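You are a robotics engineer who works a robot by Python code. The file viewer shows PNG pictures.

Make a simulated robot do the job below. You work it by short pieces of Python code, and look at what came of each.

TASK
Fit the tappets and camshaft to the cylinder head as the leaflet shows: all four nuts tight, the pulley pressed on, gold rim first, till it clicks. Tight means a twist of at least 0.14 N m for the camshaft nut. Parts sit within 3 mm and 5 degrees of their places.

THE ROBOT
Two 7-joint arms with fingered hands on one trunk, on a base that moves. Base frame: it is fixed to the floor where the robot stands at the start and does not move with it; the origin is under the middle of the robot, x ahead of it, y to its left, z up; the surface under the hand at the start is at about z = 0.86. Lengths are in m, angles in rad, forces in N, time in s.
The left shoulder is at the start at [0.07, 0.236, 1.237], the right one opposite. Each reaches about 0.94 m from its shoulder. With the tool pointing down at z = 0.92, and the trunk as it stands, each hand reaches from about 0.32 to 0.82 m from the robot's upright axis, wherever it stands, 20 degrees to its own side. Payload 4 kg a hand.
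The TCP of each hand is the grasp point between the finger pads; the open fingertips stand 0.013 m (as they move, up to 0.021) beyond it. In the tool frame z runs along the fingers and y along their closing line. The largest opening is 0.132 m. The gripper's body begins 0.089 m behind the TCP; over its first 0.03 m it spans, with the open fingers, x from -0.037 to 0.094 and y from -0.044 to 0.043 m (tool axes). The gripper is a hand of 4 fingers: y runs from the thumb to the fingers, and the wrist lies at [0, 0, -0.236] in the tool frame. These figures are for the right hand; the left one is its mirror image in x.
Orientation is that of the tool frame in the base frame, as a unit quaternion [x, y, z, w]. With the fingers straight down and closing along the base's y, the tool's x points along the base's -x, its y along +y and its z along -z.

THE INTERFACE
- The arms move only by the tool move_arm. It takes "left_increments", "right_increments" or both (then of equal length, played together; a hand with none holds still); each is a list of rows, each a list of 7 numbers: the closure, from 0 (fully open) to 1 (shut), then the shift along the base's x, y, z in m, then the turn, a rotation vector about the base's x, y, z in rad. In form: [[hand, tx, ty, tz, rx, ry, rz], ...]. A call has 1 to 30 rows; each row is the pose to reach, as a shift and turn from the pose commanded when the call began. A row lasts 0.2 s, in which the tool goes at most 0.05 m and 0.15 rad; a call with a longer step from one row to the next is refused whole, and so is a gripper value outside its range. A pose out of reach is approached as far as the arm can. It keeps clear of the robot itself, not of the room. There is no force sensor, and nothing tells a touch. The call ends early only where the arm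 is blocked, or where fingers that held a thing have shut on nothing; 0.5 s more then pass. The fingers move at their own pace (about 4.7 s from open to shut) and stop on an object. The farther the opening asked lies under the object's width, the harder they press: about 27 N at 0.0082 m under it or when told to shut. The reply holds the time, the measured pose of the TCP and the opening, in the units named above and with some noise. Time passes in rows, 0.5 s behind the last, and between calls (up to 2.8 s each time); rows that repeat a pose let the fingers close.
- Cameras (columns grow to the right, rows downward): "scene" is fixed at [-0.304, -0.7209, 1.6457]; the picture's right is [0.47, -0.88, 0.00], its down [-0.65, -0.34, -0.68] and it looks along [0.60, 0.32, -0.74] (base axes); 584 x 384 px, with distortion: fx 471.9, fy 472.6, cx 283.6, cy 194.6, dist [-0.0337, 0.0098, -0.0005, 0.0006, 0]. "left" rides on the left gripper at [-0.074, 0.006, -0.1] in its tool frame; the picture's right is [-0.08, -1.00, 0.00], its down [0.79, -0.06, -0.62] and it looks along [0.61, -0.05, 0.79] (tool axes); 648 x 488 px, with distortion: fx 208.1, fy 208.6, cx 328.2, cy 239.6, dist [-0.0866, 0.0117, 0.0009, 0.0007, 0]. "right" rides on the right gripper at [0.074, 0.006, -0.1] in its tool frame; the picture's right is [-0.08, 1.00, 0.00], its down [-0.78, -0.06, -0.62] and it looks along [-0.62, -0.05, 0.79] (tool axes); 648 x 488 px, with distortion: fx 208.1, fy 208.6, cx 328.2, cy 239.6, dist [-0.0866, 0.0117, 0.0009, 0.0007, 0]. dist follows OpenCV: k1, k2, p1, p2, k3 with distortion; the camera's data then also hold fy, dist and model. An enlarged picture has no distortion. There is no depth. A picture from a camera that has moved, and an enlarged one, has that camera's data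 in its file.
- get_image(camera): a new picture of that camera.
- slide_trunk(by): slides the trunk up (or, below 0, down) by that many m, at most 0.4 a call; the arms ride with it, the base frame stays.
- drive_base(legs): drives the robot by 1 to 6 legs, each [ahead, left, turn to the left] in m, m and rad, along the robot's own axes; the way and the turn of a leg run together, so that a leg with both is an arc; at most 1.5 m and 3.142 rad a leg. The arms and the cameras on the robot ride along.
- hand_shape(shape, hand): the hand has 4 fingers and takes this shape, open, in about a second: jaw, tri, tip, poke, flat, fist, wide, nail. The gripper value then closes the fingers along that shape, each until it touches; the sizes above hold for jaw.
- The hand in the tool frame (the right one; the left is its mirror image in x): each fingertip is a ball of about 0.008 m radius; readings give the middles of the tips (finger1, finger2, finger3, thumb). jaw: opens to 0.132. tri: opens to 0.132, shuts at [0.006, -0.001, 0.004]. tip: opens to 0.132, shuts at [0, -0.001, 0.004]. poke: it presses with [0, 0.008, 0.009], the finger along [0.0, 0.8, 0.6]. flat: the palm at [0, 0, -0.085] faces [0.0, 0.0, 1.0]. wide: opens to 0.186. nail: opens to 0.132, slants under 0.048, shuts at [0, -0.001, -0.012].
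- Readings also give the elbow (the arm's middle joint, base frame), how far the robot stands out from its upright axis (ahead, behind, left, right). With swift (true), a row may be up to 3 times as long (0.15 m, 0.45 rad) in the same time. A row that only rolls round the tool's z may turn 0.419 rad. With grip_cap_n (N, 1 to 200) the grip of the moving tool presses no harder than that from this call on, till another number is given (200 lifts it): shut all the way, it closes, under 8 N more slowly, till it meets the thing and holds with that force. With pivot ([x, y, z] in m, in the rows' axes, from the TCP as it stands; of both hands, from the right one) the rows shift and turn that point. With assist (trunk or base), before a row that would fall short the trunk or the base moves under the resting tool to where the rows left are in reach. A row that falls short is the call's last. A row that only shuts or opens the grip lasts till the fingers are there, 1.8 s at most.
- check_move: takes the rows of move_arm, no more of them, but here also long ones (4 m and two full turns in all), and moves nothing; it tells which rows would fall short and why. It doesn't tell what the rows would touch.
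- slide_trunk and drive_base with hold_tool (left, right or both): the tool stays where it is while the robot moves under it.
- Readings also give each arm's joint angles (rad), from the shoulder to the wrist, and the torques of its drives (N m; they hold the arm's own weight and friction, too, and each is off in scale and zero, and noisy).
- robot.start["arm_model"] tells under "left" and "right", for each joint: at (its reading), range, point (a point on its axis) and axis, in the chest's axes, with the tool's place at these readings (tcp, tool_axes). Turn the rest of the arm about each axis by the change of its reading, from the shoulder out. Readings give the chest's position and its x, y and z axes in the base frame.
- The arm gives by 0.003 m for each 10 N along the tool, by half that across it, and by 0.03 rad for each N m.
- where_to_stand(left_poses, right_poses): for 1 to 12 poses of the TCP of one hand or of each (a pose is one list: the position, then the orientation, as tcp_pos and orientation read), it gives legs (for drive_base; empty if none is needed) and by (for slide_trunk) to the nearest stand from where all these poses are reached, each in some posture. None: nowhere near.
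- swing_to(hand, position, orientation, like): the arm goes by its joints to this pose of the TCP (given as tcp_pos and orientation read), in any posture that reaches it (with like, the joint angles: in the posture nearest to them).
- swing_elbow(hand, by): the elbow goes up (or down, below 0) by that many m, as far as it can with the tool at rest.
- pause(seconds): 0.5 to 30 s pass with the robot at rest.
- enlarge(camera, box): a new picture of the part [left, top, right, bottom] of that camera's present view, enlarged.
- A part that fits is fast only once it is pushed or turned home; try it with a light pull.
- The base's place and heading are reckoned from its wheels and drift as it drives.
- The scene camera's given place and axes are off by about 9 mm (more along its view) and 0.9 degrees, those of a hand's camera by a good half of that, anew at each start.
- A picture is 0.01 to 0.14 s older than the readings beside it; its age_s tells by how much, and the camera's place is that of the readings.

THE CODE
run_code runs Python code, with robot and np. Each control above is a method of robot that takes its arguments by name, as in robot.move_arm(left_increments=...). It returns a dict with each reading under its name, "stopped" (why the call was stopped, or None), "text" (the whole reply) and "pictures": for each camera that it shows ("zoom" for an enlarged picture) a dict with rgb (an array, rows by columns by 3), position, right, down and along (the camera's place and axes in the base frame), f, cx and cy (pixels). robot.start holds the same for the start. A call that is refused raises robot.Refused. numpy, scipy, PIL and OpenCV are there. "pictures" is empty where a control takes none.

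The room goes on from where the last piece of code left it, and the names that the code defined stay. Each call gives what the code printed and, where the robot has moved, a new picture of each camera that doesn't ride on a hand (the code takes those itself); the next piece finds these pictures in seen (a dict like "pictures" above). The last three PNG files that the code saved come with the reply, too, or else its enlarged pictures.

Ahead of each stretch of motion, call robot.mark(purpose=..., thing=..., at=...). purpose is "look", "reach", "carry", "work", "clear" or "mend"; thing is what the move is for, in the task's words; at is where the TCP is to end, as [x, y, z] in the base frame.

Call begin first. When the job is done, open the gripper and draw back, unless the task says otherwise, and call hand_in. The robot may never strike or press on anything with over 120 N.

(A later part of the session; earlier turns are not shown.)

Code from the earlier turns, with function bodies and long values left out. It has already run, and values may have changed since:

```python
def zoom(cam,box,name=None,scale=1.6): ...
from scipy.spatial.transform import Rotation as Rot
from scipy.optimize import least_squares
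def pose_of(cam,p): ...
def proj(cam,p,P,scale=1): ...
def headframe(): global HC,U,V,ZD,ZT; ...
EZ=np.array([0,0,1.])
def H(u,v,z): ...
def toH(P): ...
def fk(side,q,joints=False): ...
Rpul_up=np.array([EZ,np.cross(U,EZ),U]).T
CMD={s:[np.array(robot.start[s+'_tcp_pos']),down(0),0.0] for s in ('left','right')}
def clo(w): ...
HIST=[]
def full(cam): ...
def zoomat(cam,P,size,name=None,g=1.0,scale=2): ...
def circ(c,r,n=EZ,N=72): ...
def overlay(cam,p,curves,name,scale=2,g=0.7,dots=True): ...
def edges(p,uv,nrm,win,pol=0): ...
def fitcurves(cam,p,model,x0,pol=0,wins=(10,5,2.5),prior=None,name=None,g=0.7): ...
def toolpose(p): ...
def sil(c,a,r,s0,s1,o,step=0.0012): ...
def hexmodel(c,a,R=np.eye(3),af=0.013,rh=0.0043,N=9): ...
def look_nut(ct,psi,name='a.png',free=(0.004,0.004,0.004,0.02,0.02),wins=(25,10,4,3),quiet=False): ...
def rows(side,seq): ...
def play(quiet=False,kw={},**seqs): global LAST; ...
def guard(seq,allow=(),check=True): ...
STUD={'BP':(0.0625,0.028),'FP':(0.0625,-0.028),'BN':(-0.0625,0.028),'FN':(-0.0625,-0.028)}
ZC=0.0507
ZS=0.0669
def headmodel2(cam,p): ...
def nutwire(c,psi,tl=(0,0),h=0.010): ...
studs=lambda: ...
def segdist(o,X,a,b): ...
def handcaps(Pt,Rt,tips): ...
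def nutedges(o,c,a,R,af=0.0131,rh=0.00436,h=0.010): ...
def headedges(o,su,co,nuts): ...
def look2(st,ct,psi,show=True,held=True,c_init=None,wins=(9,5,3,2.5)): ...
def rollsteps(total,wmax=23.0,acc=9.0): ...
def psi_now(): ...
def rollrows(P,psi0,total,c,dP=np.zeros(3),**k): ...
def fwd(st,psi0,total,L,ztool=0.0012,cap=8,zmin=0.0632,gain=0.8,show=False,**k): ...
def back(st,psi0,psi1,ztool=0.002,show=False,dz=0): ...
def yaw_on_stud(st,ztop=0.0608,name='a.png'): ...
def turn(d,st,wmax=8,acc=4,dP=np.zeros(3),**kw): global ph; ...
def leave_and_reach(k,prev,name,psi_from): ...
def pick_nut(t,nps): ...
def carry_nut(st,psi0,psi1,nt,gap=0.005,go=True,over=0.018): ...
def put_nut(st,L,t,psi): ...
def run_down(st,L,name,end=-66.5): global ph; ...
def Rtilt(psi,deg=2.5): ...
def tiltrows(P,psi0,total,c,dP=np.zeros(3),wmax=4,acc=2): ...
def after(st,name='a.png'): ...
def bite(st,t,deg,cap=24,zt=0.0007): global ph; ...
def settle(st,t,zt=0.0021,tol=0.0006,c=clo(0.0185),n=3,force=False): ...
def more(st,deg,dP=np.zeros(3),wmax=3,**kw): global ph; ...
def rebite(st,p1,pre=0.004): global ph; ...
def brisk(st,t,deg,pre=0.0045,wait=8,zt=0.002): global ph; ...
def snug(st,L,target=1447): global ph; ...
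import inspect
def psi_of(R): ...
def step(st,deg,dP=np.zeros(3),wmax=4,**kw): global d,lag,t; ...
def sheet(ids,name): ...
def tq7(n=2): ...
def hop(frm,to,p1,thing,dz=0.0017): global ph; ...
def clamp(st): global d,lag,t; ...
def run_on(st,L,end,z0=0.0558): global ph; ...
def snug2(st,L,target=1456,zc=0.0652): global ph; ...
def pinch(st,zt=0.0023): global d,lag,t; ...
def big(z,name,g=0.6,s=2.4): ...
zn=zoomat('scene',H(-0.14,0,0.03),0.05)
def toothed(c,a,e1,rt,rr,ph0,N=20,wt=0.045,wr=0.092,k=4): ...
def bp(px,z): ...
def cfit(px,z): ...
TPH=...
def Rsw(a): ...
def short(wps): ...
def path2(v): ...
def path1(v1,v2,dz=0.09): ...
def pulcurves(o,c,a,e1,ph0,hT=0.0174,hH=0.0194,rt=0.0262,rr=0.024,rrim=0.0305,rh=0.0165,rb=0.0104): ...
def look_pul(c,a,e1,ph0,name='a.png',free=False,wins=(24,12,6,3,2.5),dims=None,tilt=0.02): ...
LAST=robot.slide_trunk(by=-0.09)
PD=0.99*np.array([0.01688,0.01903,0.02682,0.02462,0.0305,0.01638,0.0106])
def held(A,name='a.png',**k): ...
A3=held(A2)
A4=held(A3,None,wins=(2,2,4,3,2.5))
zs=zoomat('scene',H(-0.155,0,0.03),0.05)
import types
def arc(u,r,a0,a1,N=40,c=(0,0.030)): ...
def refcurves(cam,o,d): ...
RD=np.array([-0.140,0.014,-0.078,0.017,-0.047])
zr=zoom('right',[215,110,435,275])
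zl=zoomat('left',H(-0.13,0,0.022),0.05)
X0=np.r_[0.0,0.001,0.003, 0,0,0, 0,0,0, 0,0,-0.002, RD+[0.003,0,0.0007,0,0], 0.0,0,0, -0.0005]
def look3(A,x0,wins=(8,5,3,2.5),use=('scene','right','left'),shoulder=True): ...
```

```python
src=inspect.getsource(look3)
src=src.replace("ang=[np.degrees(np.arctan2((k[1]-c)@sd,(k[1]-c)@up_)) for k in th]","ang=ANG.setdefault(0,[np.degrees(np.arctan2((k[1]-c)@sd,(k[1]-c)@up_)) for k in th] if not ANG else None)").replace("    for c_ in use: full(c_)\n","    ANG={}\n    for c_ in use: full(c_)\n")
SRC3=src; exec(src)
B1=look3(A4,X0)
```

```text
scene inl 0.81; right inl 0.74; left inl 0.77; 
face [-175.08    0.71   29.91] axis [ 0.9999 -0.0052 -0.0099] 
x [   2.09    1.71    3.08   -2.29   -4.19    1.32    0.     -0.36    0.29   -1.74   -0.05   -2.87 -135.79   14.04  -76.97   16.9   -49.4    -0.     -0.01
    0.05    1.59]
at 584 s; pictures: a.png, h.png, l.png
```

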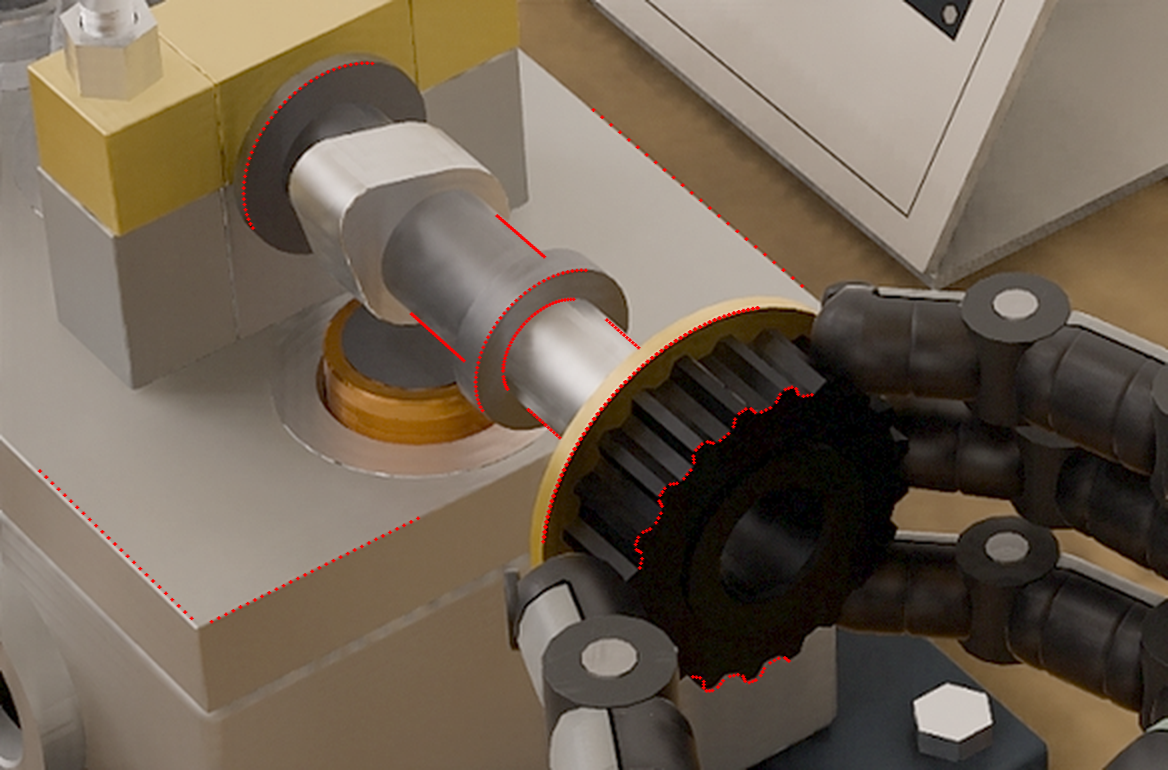

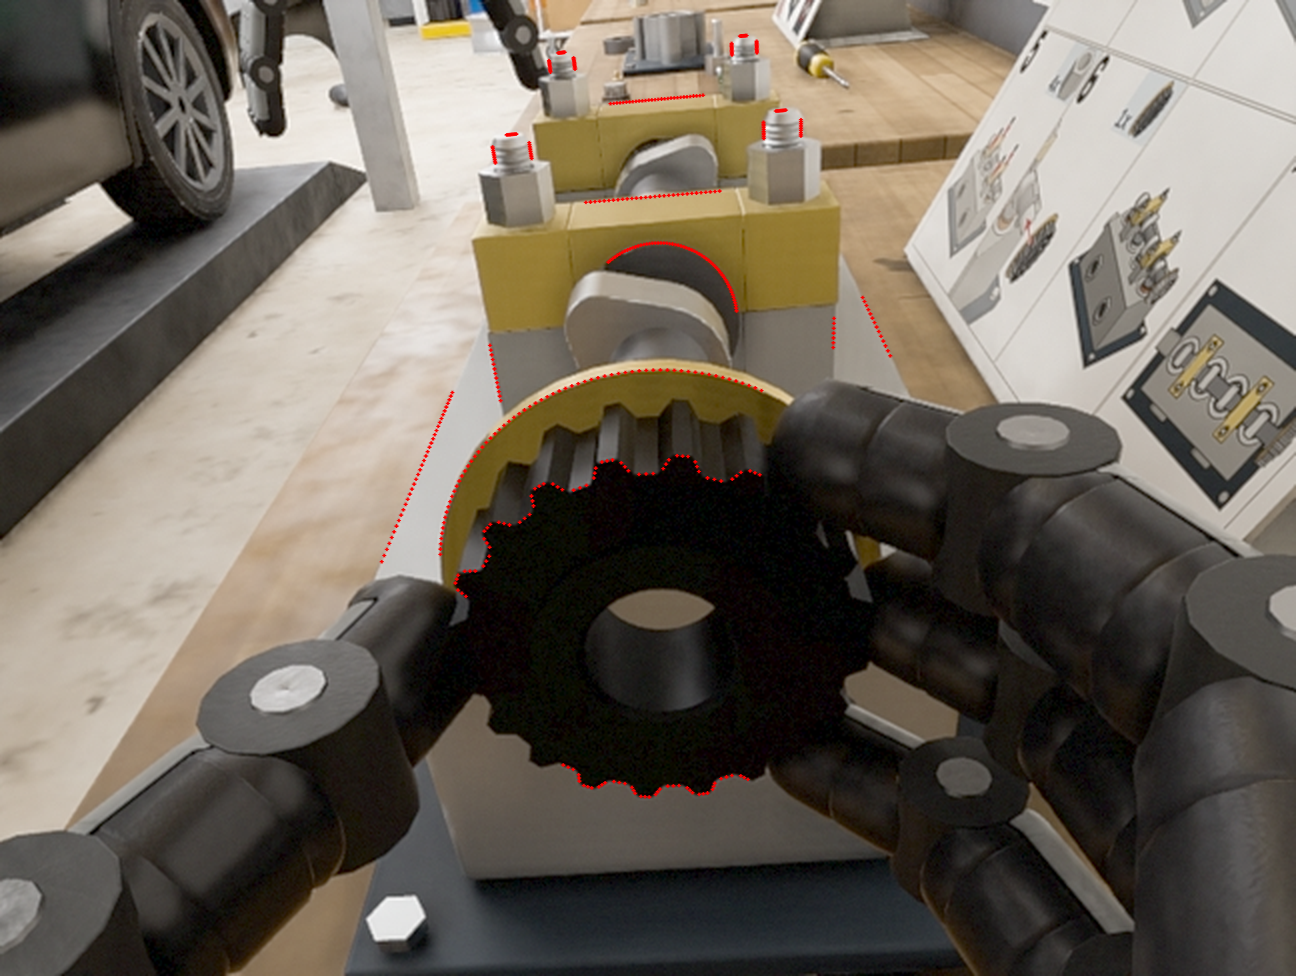

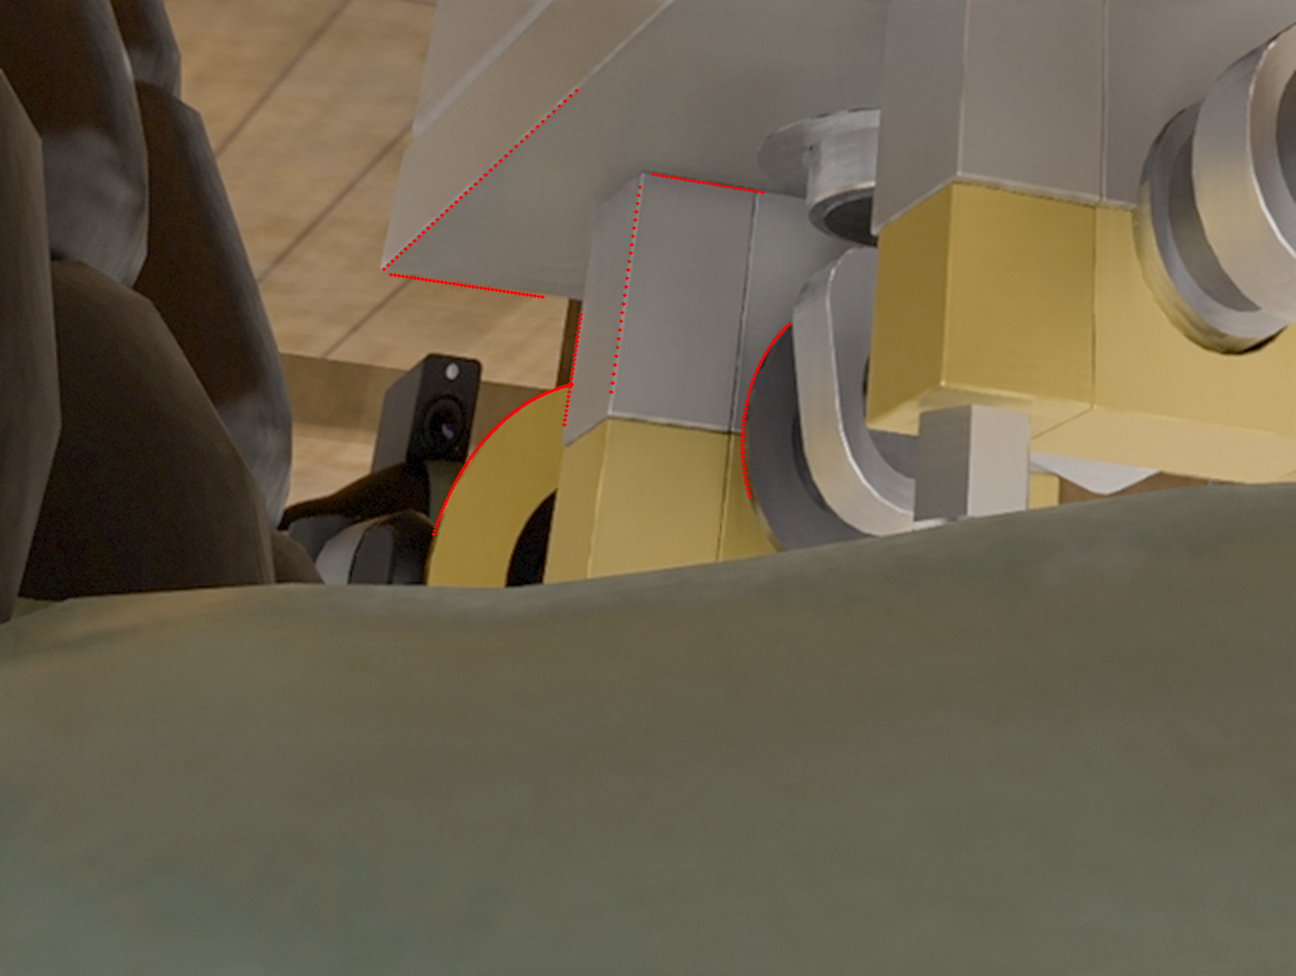

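```python
xo=B1['x']; Bm=np.array([U,V,EZ]).T
x,q=fitcurves('scene',zn,lambda x:[circ(H(x[0],x[2],0.030)-Bm@xo[6:9],x[1],U,60)],[-0.157,0.0078,0],0,(6,3,2)); print('nose tip',x,q); UT=x[0]
exec(SRC3.replace("[.0004]*3,.0005]","[.0004]*3,.00002]")); xo=xo.copy(); xo[20]=-0.0005
B1=look3(A4,xo,wins=(3,2.5))
def advance(Bk,du,n,gain=0.8,hold=1):
    P0,R0_,c0=CMD['right']; rv=np.cross(Bm@Bk['a'],U)*gain; lat=-gain*(Bk['c'][1]*V+(Bk['c'][2]-0.030)*EZ)-np.cross(rv,0.016*U)
    assert np.linalg.norm(lat)<0.003 and np.linalg.norm(rv)<0.04
    fr=(1-np.cos(np.pi*np.arange(1,n+1)/n))/2
    s=[(P0+du*U*a+lat*min(1,1.6*a),Rot.from_rotvec(rv*min(1,1.6*a)).as_matrix()@R0_,c0) for a in fr]; return play(right=s+[s[-1]]*hold)
du=UT-0.003-B1['c'][0]; print(du); assert 0.008<du<0.016
advance(B1,du,4); B2=look3(A4,B1['x'],wins=(6,4,3,2.5))
```

```text
nose tip [-0.1581  0.0076  0.0002] (1.0, 0.21, 57)
scene inl 0.68; right inl 0.79; left inl 0.78; 
face [-173.09    0.56   30.02] axis [ 0.9999 -0.0044 -0.0109] 
x [   1.99    1.56    3.23   -3.03   -5.21    0.51   -0.02   -0.39    0.3    -2.68    0.26   -3.16 -135.79   14.04  -76.96   16.9   -49.51   -0.     -0.03
    0.04   -0.51]
0.011970116468657227
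right t 584.6 stopped None P [ 0.3288 -0.321   0.9911] err mm [ 0.3  0.3 -2.8] rot err [-0.0076  0.0054 -0.0004] w 0.041
  tips [[0.0224, 0.0222, 0.0048], [0.0004, 0.0305, 0.0053], [-0.0238, 0.02, 0.0043], [0.0, -0.0323, 0.0028]] 
  q [2.306, 2.279, -2.552, 1.881, -1.007, 0.998, 1.866] tq [0.57, -10.35, 6.93, 4.35, 0.83, 1.64, 0.03] chest [0.0026, -0.0014, 1.2851]
scene inl 0.71; right inl 0.74; left inl 0.8; 
face [-161.02   -0.29   31.17] axis [ 1.     -0.0033 -0.0035] 
x [   1.59    1.61    1.87   -1.36   -1.99   -1.04   -0.06   -0.37    0.3    -3.24    0.54   -3.47 -135.77   13.95  -77.04   16.94  -49.51   -0.     -0.01
    0.04   -0.52]
at 585 s; pictures: scene, a.png, h.png, l.png
```

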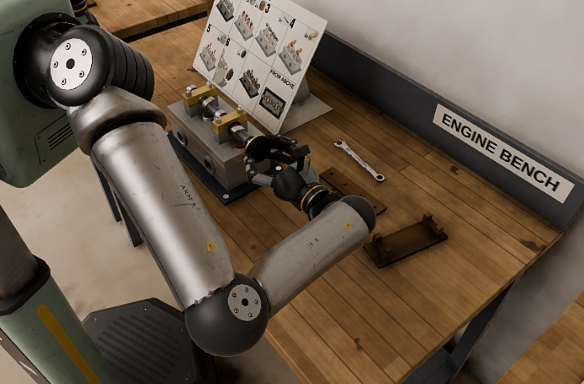

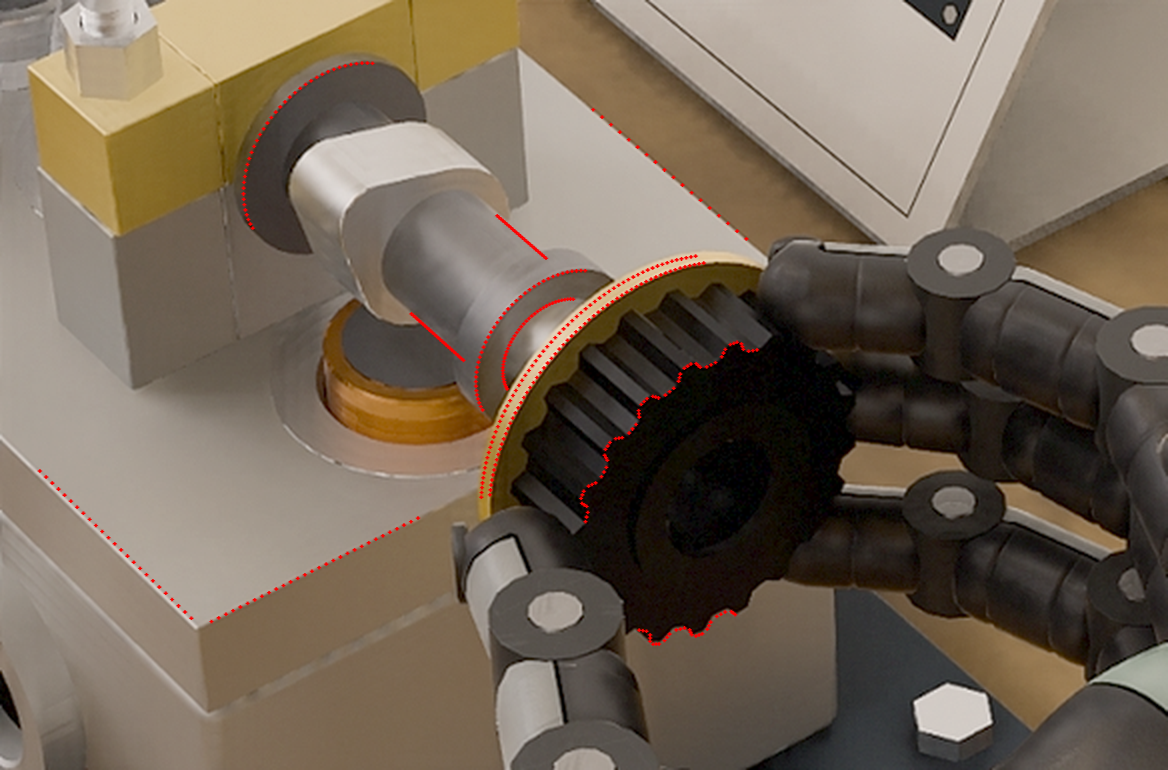

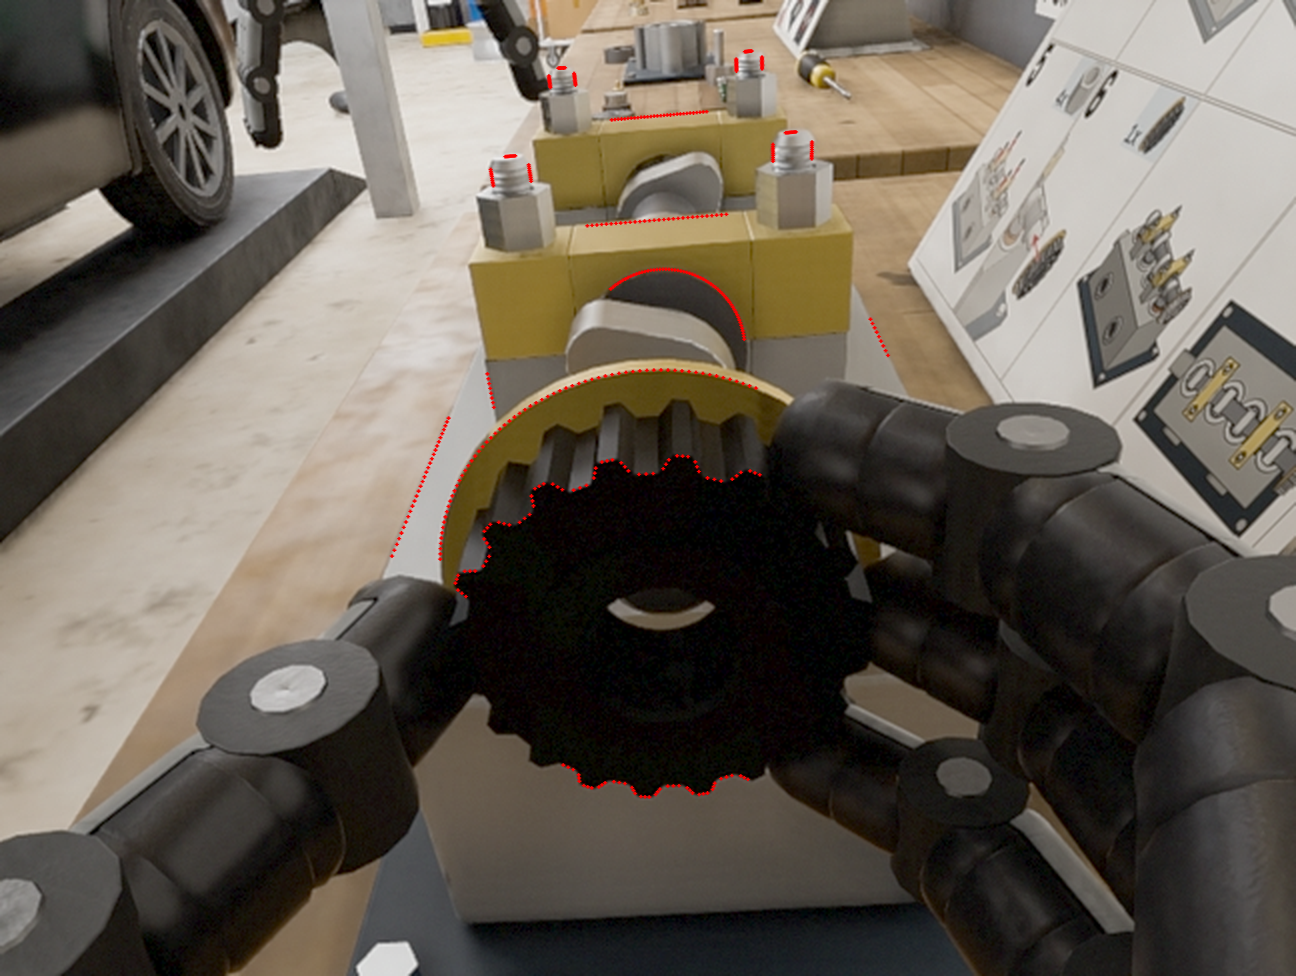

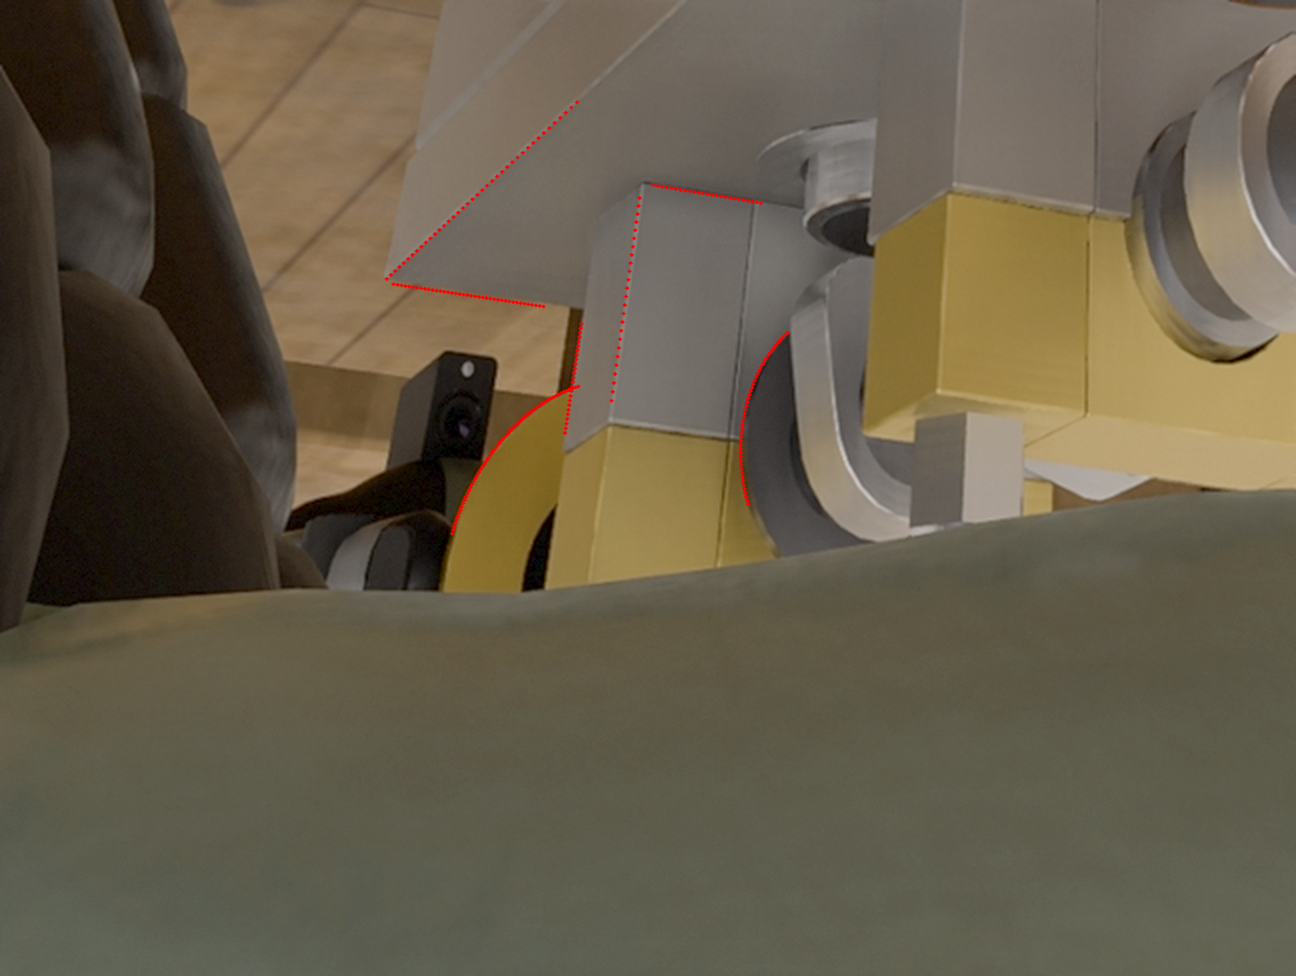

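```python
def wrench(r):
    q=np.array(r['right_joint angles']); p,R,pts,ax=fk('right',q,True); J=np.vstack([np.cross(ax,p-pts).T,ax.T]); w=np.array([0.4,0.5,0.35,0.25,0.12,0.08,0.03])
    return J,np.array(r['right_joint torques']),pts,ax,p,R,w
# gravity model from free-air readings: masses at elbow, wrist and TCP, plus offsets
def gcols(r):
    J,tq,pts,ax,p,R,w=wrench(r); cols=[]
    for pt,n in((pts[3],3),(pts[5],4),(p,7)): cols.append(np.cross(ax,pt-pts)[:,2]*(np.arange(7)<n))
    return np.array(cols).T
FREE=[r for c,r in HIST if r['clock'] in(579.2,583.5,584.6)]; FREE0=[r for c,r in HIST if c['right'][2]<0.87 and r['right_grip_width']>0.132*(1-c['right'][2])-0.003 and r['right_grip_width']<0.132*(1-c['right'][2])+0.0015]
wv=np.array([0.4,0.5,0.35,0.25,0.12,0.08,0.03]); Am=np.vstack([np.c_[gcols(r),np.eye(7)]/wv[:,None] for r in FREE0+FREE*5]); bm=np.concatenate([np.array(r['right_joint torques'])/wv for r in FREE0+FREE*5]); GM=np.linalg.lstsq(Am,bm,rcond=None)[0]; print(np.round(GM,2),np.std(Am@GM-bm))
def force(r=None):
    r=r or LAST; J,tq,*_=wrench(r); e=tq-np.c_[gcols(r),np.eye(7)]@GM
    f=np.linalg.lstsq(np.vstack([J.T/wv[:,None],np.c_[np.zeros((3,3)),np.eye(3)/0.3]]),np.r_[e/wv,0,0,0],rcond=None)[0]; return np.round(Bm.T@f[:3],1),np.round(Bm.T@f[3:],2)
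for r in FREE: print(force(r))
advance(B2,0.012,6,gain=0.85); print('force',force())
A5=held(A4,None,wins=(2,2,5,3,2.5)); B3=look3(A5,B2['x'],wins=(6,4,3,2.5))
```

```text
[29.71 17.89  6.79 -0.26  0.18 -0.77 -0.23  0.15  0.08  0.03] 1.0825152790555477
(array([-0.6, -0.3,  2. ]), array([-0.06,  0.19,  0.05]))
(array([-0.4,  1. ,  1. ]), array([ 0.01, -0.09,  0.05]))
(array([0.4, 1.3, 1. ]), array([ 0.  , -0.14,  0.12]))
right t 586.1 stopped None P [ 0.3329 -0.3104  0.9902] err mm [-0.6 -0.  -2.7] rot err [0.0006 0.0054 0.0017] w 0.041
  tips [[0.0224, 0.0222, 0.0048], [0.0004, 0.0305, 0.0053], [-0.0238, 0.02, 0.0043], [0.0, -0.0323, 0.0028]] 
  q [2.391, 2.34, -2.562, 1.885, -1.101, 0.946, 1.841] tq [1.12, -10.41, 6.87, 5.63, 0.85, 2.44, -0.01] chest [0.0037, -0.0024, 1.2844]
force (array([ 0.6, -0.1,  3.8]), array([-0.04, -0.05, -0.01]))
(0.81, 0.28, 441) face centre [ 0.3381 -0.2969  0.9908] tool [-0.42 -0.5  15.63] axis in tool [ 0.0106  0.0059 -0.9999] dims 
scene inl 0.63; right inl 0.77; left inl 0.83; 
face [-148.98   -0.13   30.86] axis [ 1.     -0.0017 -0.0047] 
x [   1.91    0.73    2.39   -1.35   -5.27   -1.38    0.04   -0.25    0.21   -1.7    -0.01   -2.9  -135.77   13.95  -76.81   16.67  -49.96    0.01   -0.01
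   -0.     -0.53]
at 586 s; pictures: scene, a.png, h.png, l.png
```

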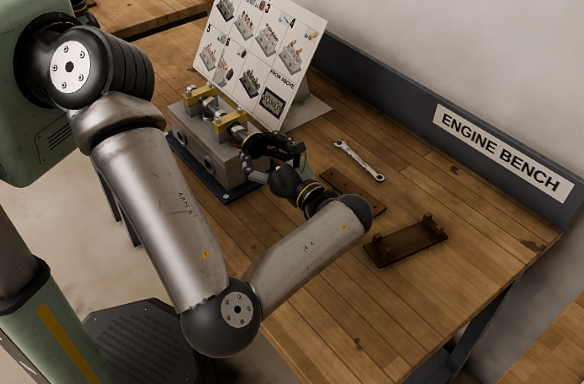

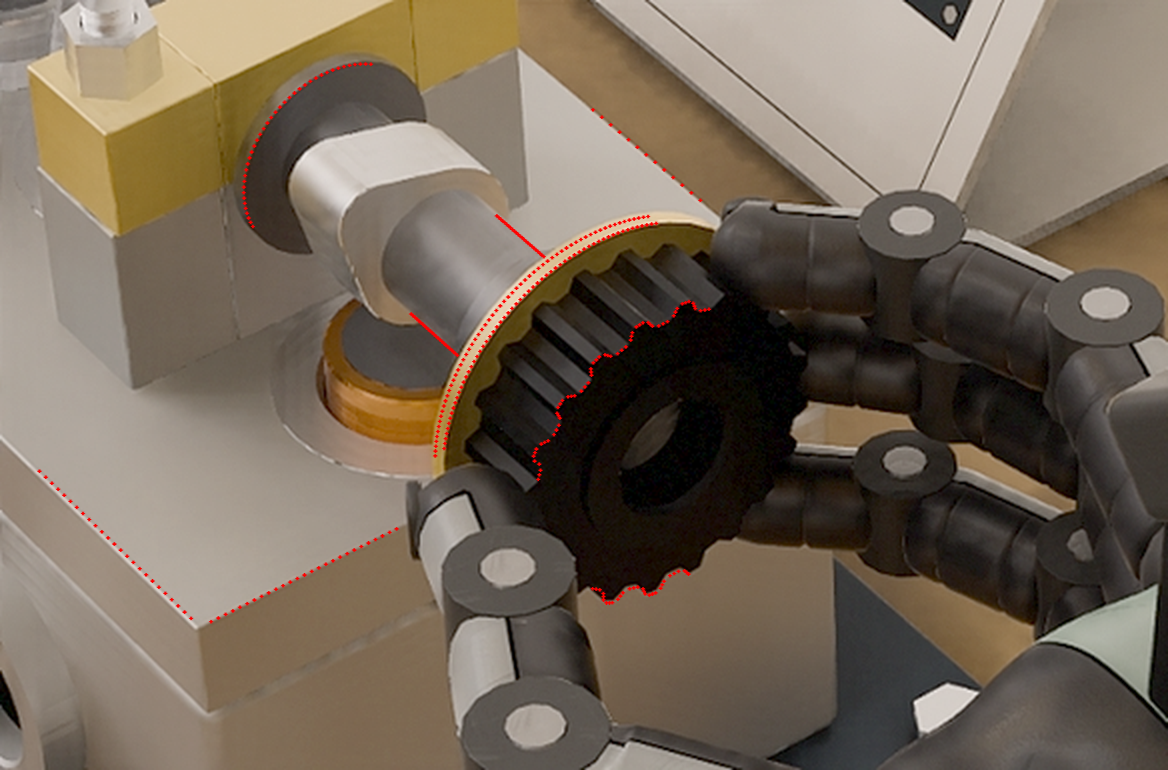

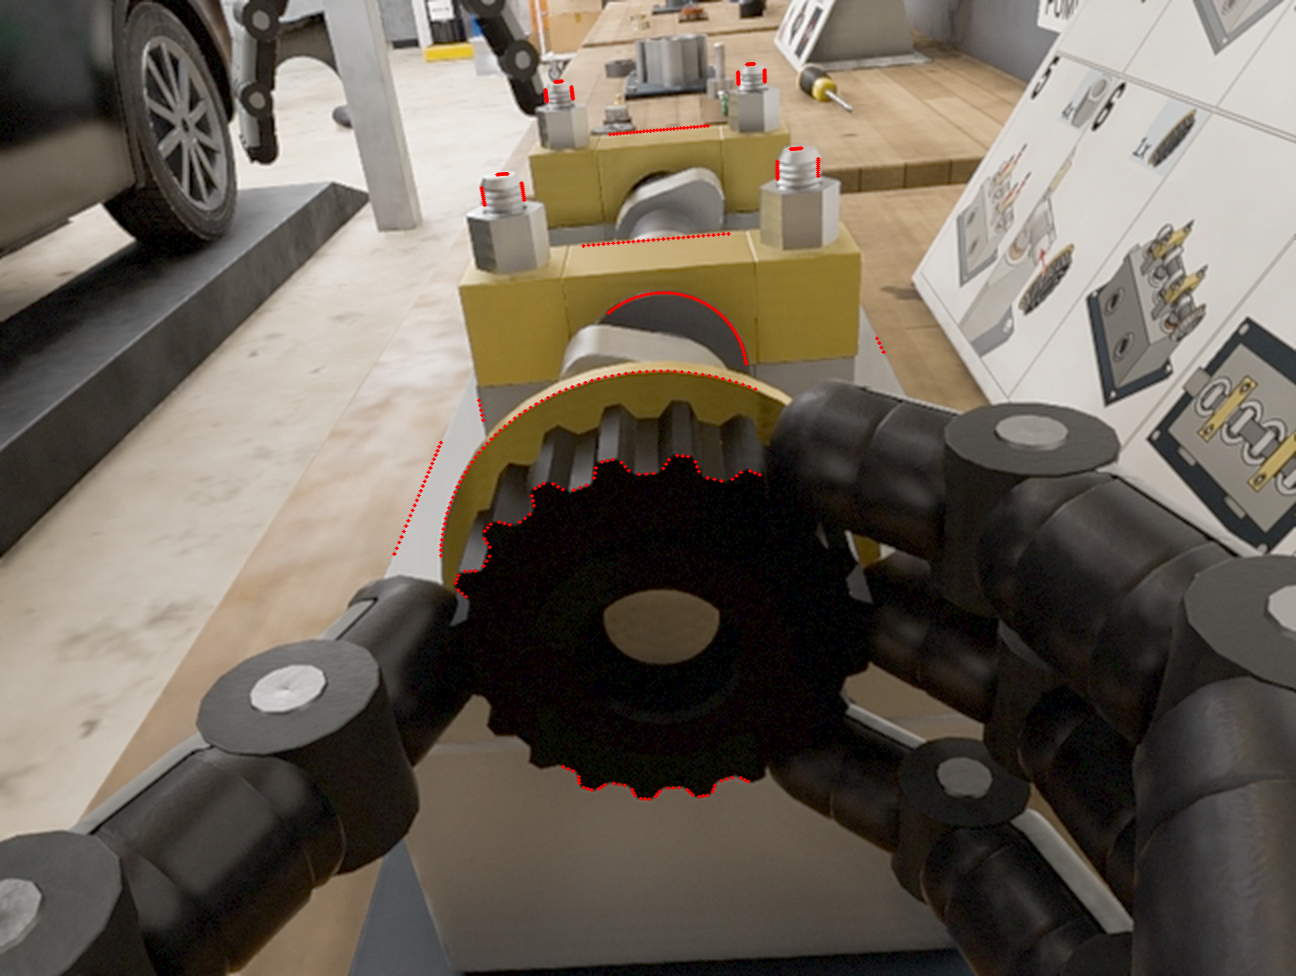

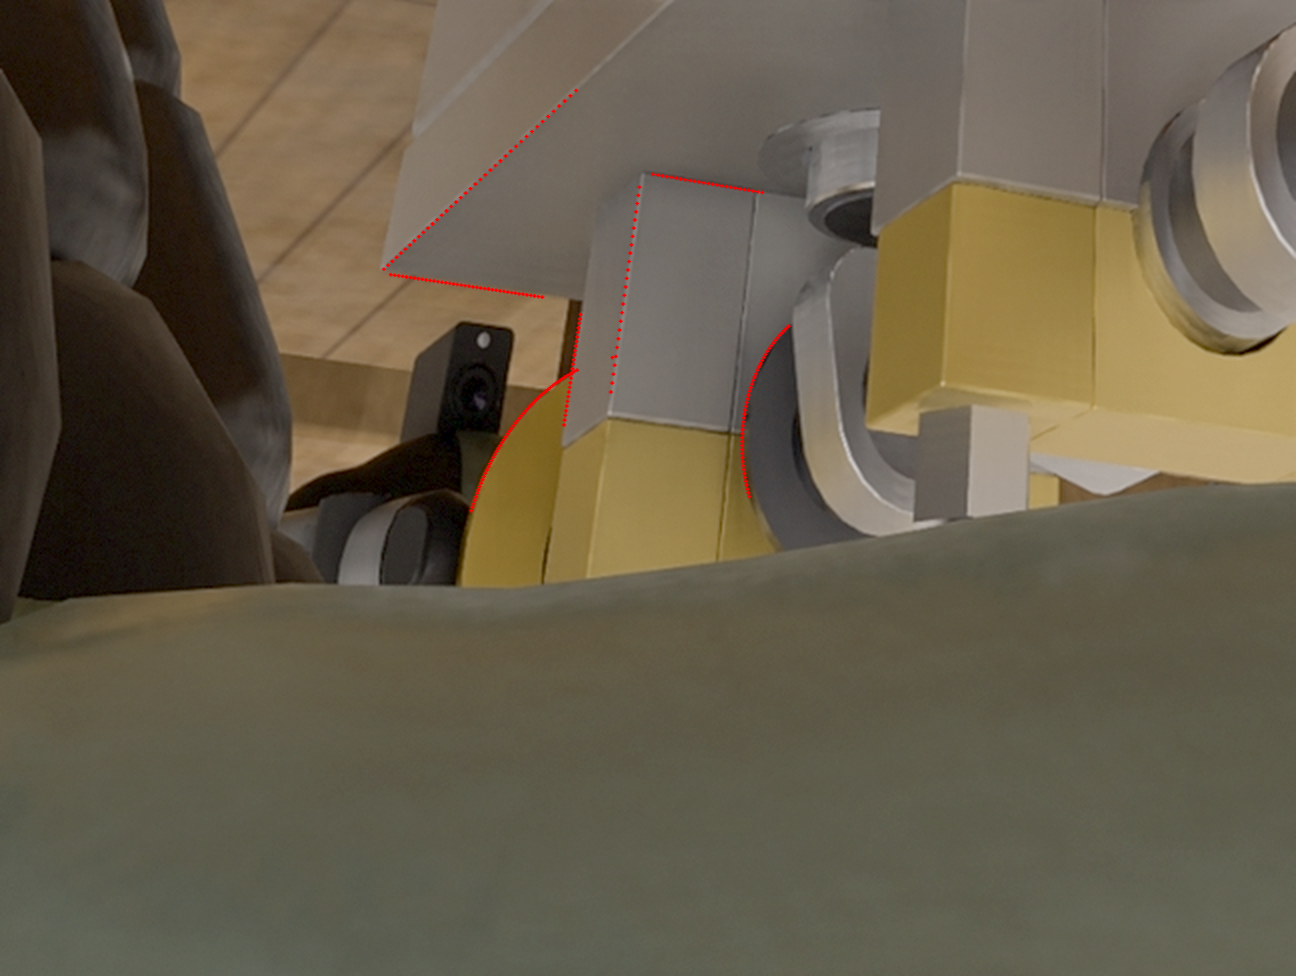

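```python
P0,R0_,c0=CMD['right']; print(short([(P0+d*U,R0_) for d in(0.005,0.01,0.015,0.02,0.025,0.03,0.035)]))
robot.mark(purpose='work',thing='pulley: press it on till it clicks',at=H(-0.152,0,0.03).tolist())
advance(dict(c=B3['c']+[0,0,0.0006],a=B3['a']),0.016,7,gain=0.85); print('force',force())
A5=held(A5,None,wins=(2,2,6,4,2.5)); B4=look3(A5,B3['x'],wins=(6,4,3,2.5))
```

```text
every row is in reach
right t 587.8 stopped None P [ 0.3378 -0.2995  0.9897] err mm [-2.1 -3.8 -1.9] rot err [-0.0011  0.0066 -0.0051] w 0.041
  tips [[0.0224, 0.0222, 0.0048], [0.0004, 0.0305, 0.0053], [-0.0238, 0.02, 0.0043], [0.0, -0.0323, 0.0028]] 
  q [2.48, 2.429, -2.548, 1.897, -1.215, 0.862, 1.827] tq [1.77, -9.36, 3.88, 7.41, 0.83, 1.12, 0.08] chest [0.0007, -0.0027, 1.2857]
force (array([11.8,  1.4, -0.2]), array([ 0.05, -0.33, -0.12]))
(0.82, 0.29, 440) face centre [ 0.3422 -0.2865  0.9899] tool [-0.23 -0.7  15.21] axis in tool [ 0.0126  0.0113 -0.9999] dims 
scene inl 0.57; right inl 0.76; left inl 0.78; 
face [-137.25    0.18   30.06] axis [ 1.     -0.0002 -0.0054] 
x [   2.47    1.42    2.45   -2.64   -3.26    0.27    0.25    0.07   -0.      1.94    0.64   -0.52 -135.77   13.95  -76.45   16.22  -50.47    0.     -0.02
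    0.01   -0.55]
at 588 s; pictures: scene, a.png, h.png, l.png
```

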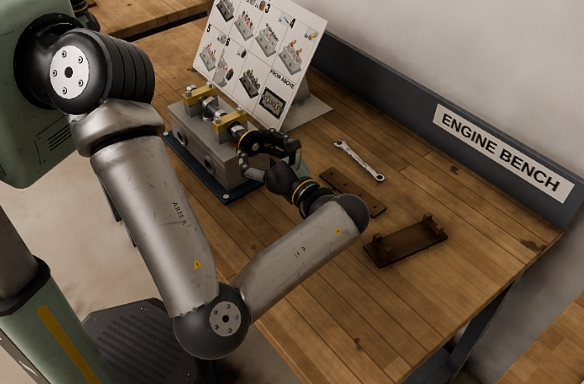

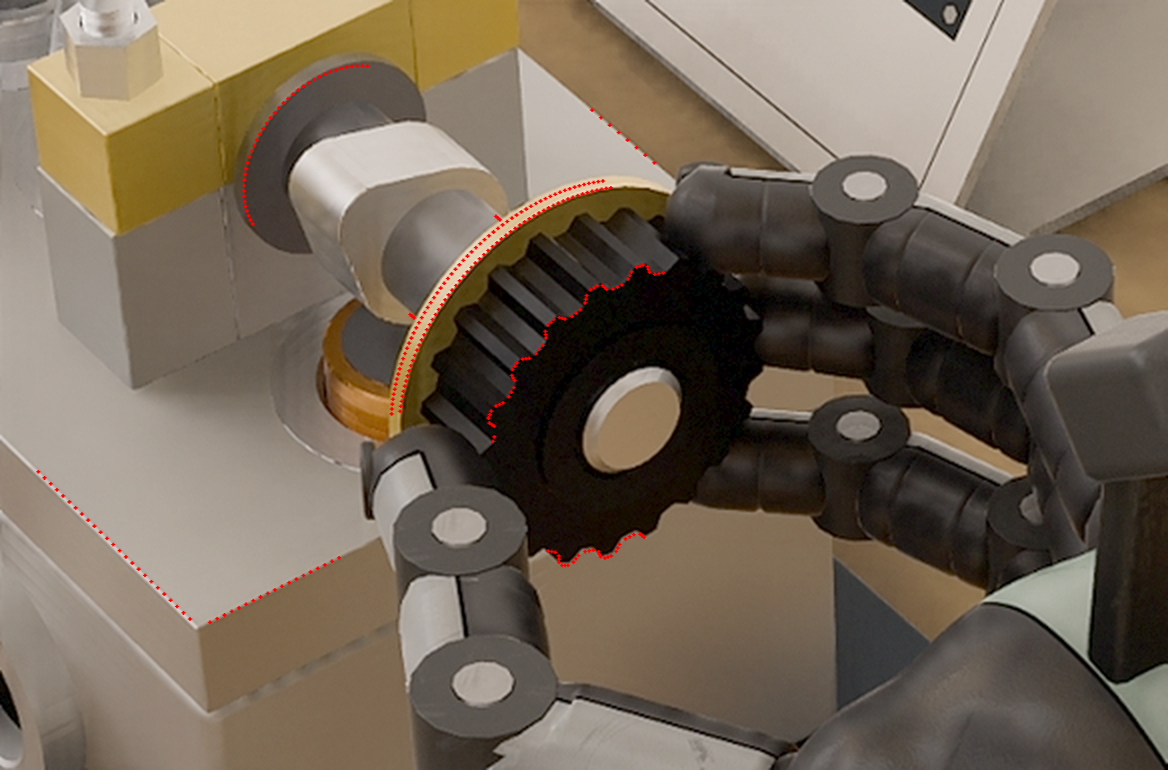

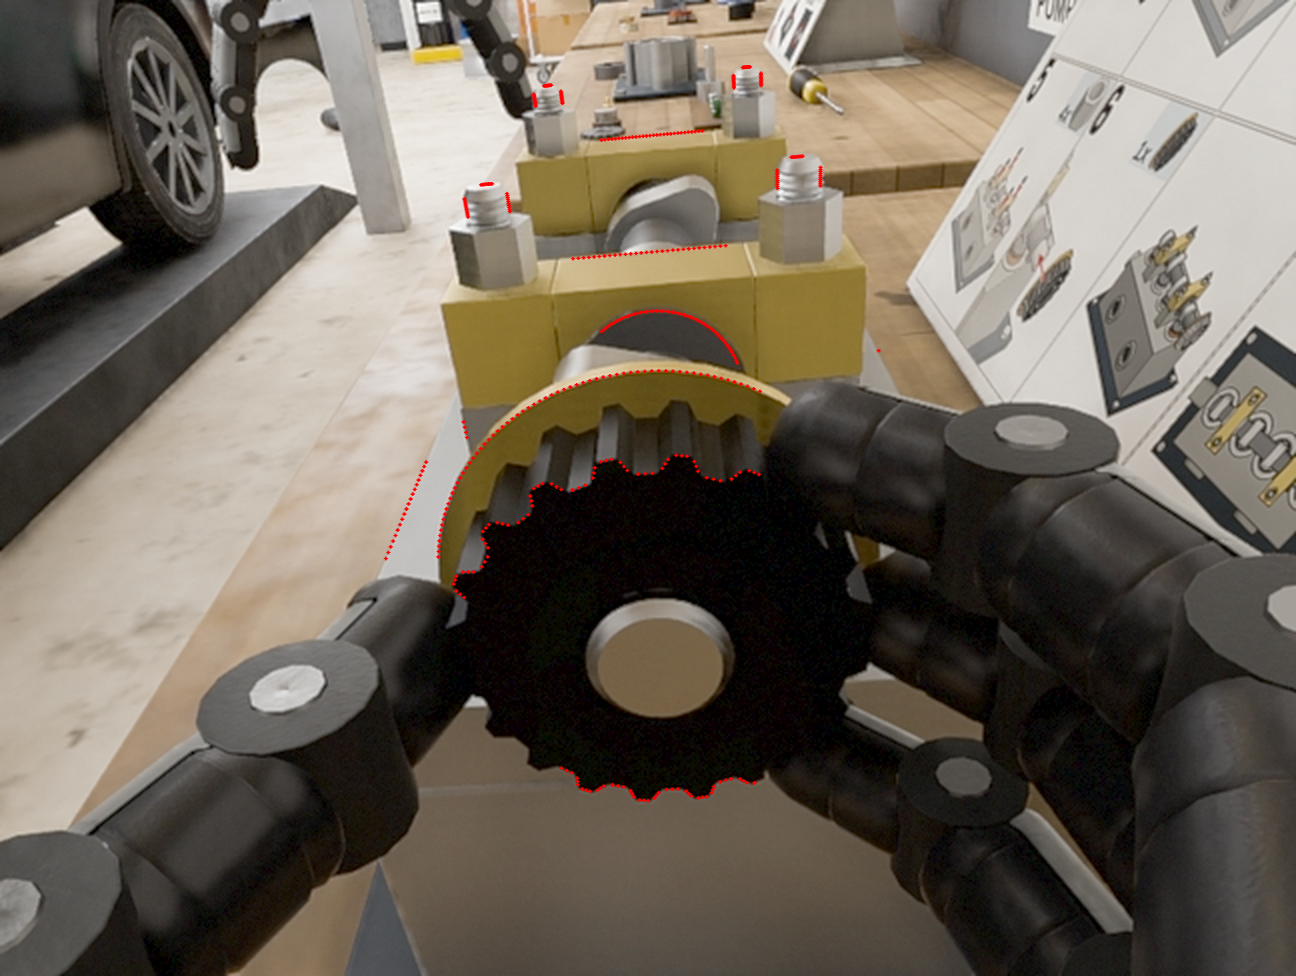

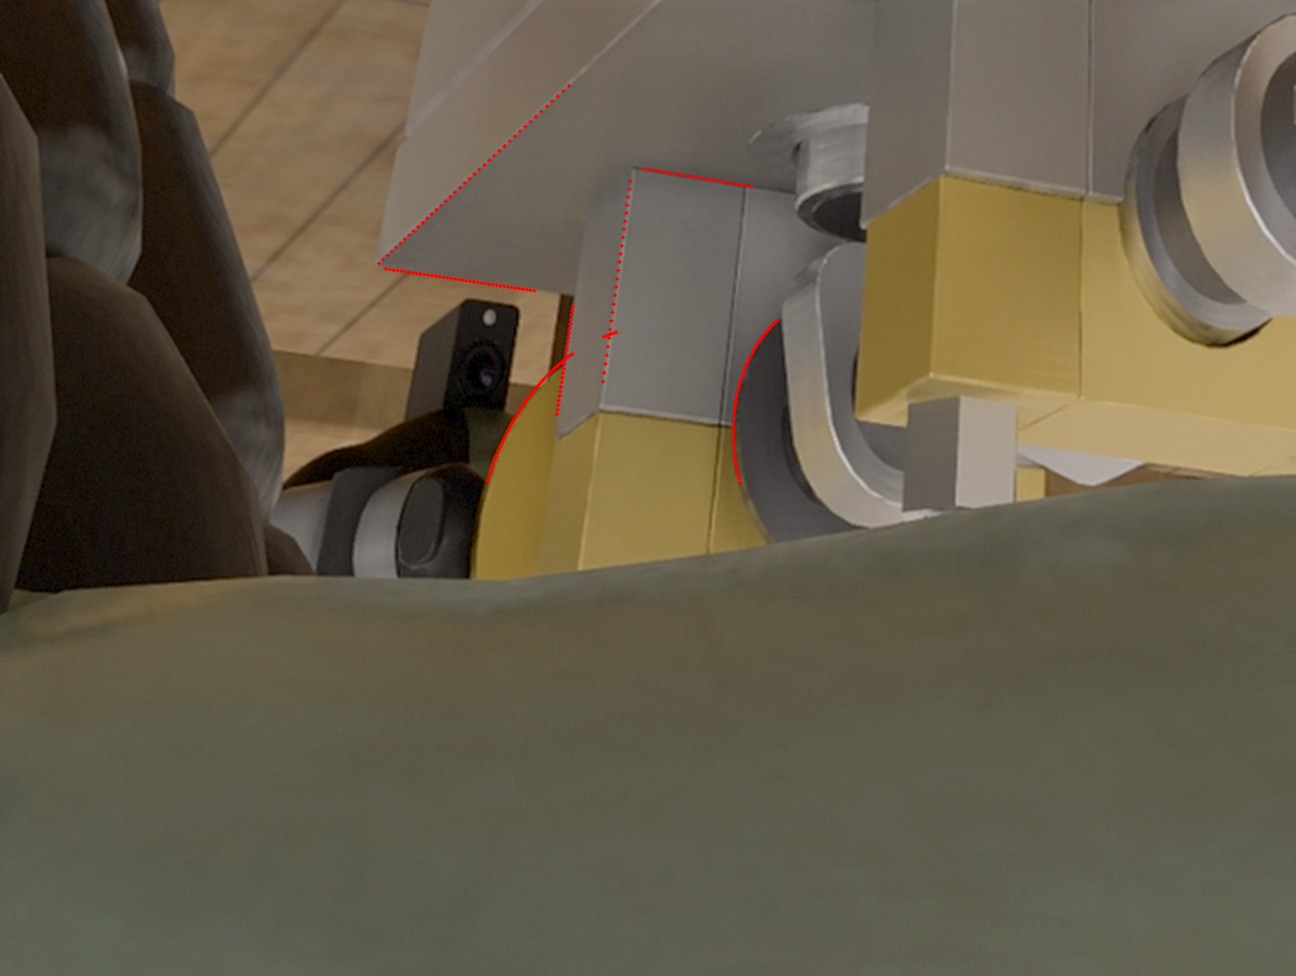

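```python
def pul_u(u0,A=None,name='a.png'):
    """axial place of the gold face from the fixed camera, with the pulley on the shaft's axis"""
    full('scene'); z=zoomat('scene',H(-0.145,0,0.03),0.05); off=Bm@xo[6:9]
    def m(x): return [arc(x[0],x[1],-80,15,60)-off,arc(x[0]-0.002,x[1],-80,15,60)-off]
    best=max((fitcurves('scene',z,m,[u,0.0303],0,(2,2,1.5),prior=[1,1e-6]) for u in u0+np.arange(-0.002,0.0031,0.0005)),key=lambda a:a[1][0])
    overlay('scene',z,m(best[0]),name,g=0.6); print('gold face u',round(1000*best[0][0],2),best[1]); return best[0][0]
u1=pul_u(-0.137,name='h.png')
P0,R0_,c0=CMD['right']; play(right=[(P0+0.008*U*a,R0_,c0) for a in(0.15,0.35,0.55,0.75,0.9,1,1)]); print('force',force())
u2=pul_u(-0.137); A5=held(A5,'l.png',wins=(2,2,8,4,2.5))
```

```text
gold face u -134.13 (0.94, 0.25, 86)
right t 589.3 stopped None P [ 0.3399 -0.2998  0.9898] err mm [ -3.2 -11.4  -1.8] rot err [-0.0042  0.0063 -0.0082] w 0.0408
  tips [[0.0228, 0.0207, 0.0047], [0.0004, 0.0305, 0.0053], [-0.0228, 0.0197, 0.0043], [-0.0001, -0.0333, 0.0021]] 
  q [2.51, 2.457, -2.539, 1.897, -1.255, 0.833, 1.822] tq [4.46, -8.46, -0.37, 10.63, 1.04, 0.76, 0.1] chest [-0.0006, -0.0058, 1.2853]
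force (array([29.4,  3.6, -2. ]), array([ 0.07, -0.19,  0.04]))
gold face u -137.35 (0.92, 0.6, 117)
(0.82, 0.27, 415) face centre [ 0.3423 -0.2864  0.9901] tool [-0.15 -1.35 14.29] axis in tool [ 0.0086  0.02   -0.9998] dims
at 589 s; pictures: scene, h.png, a.png, l.png
```

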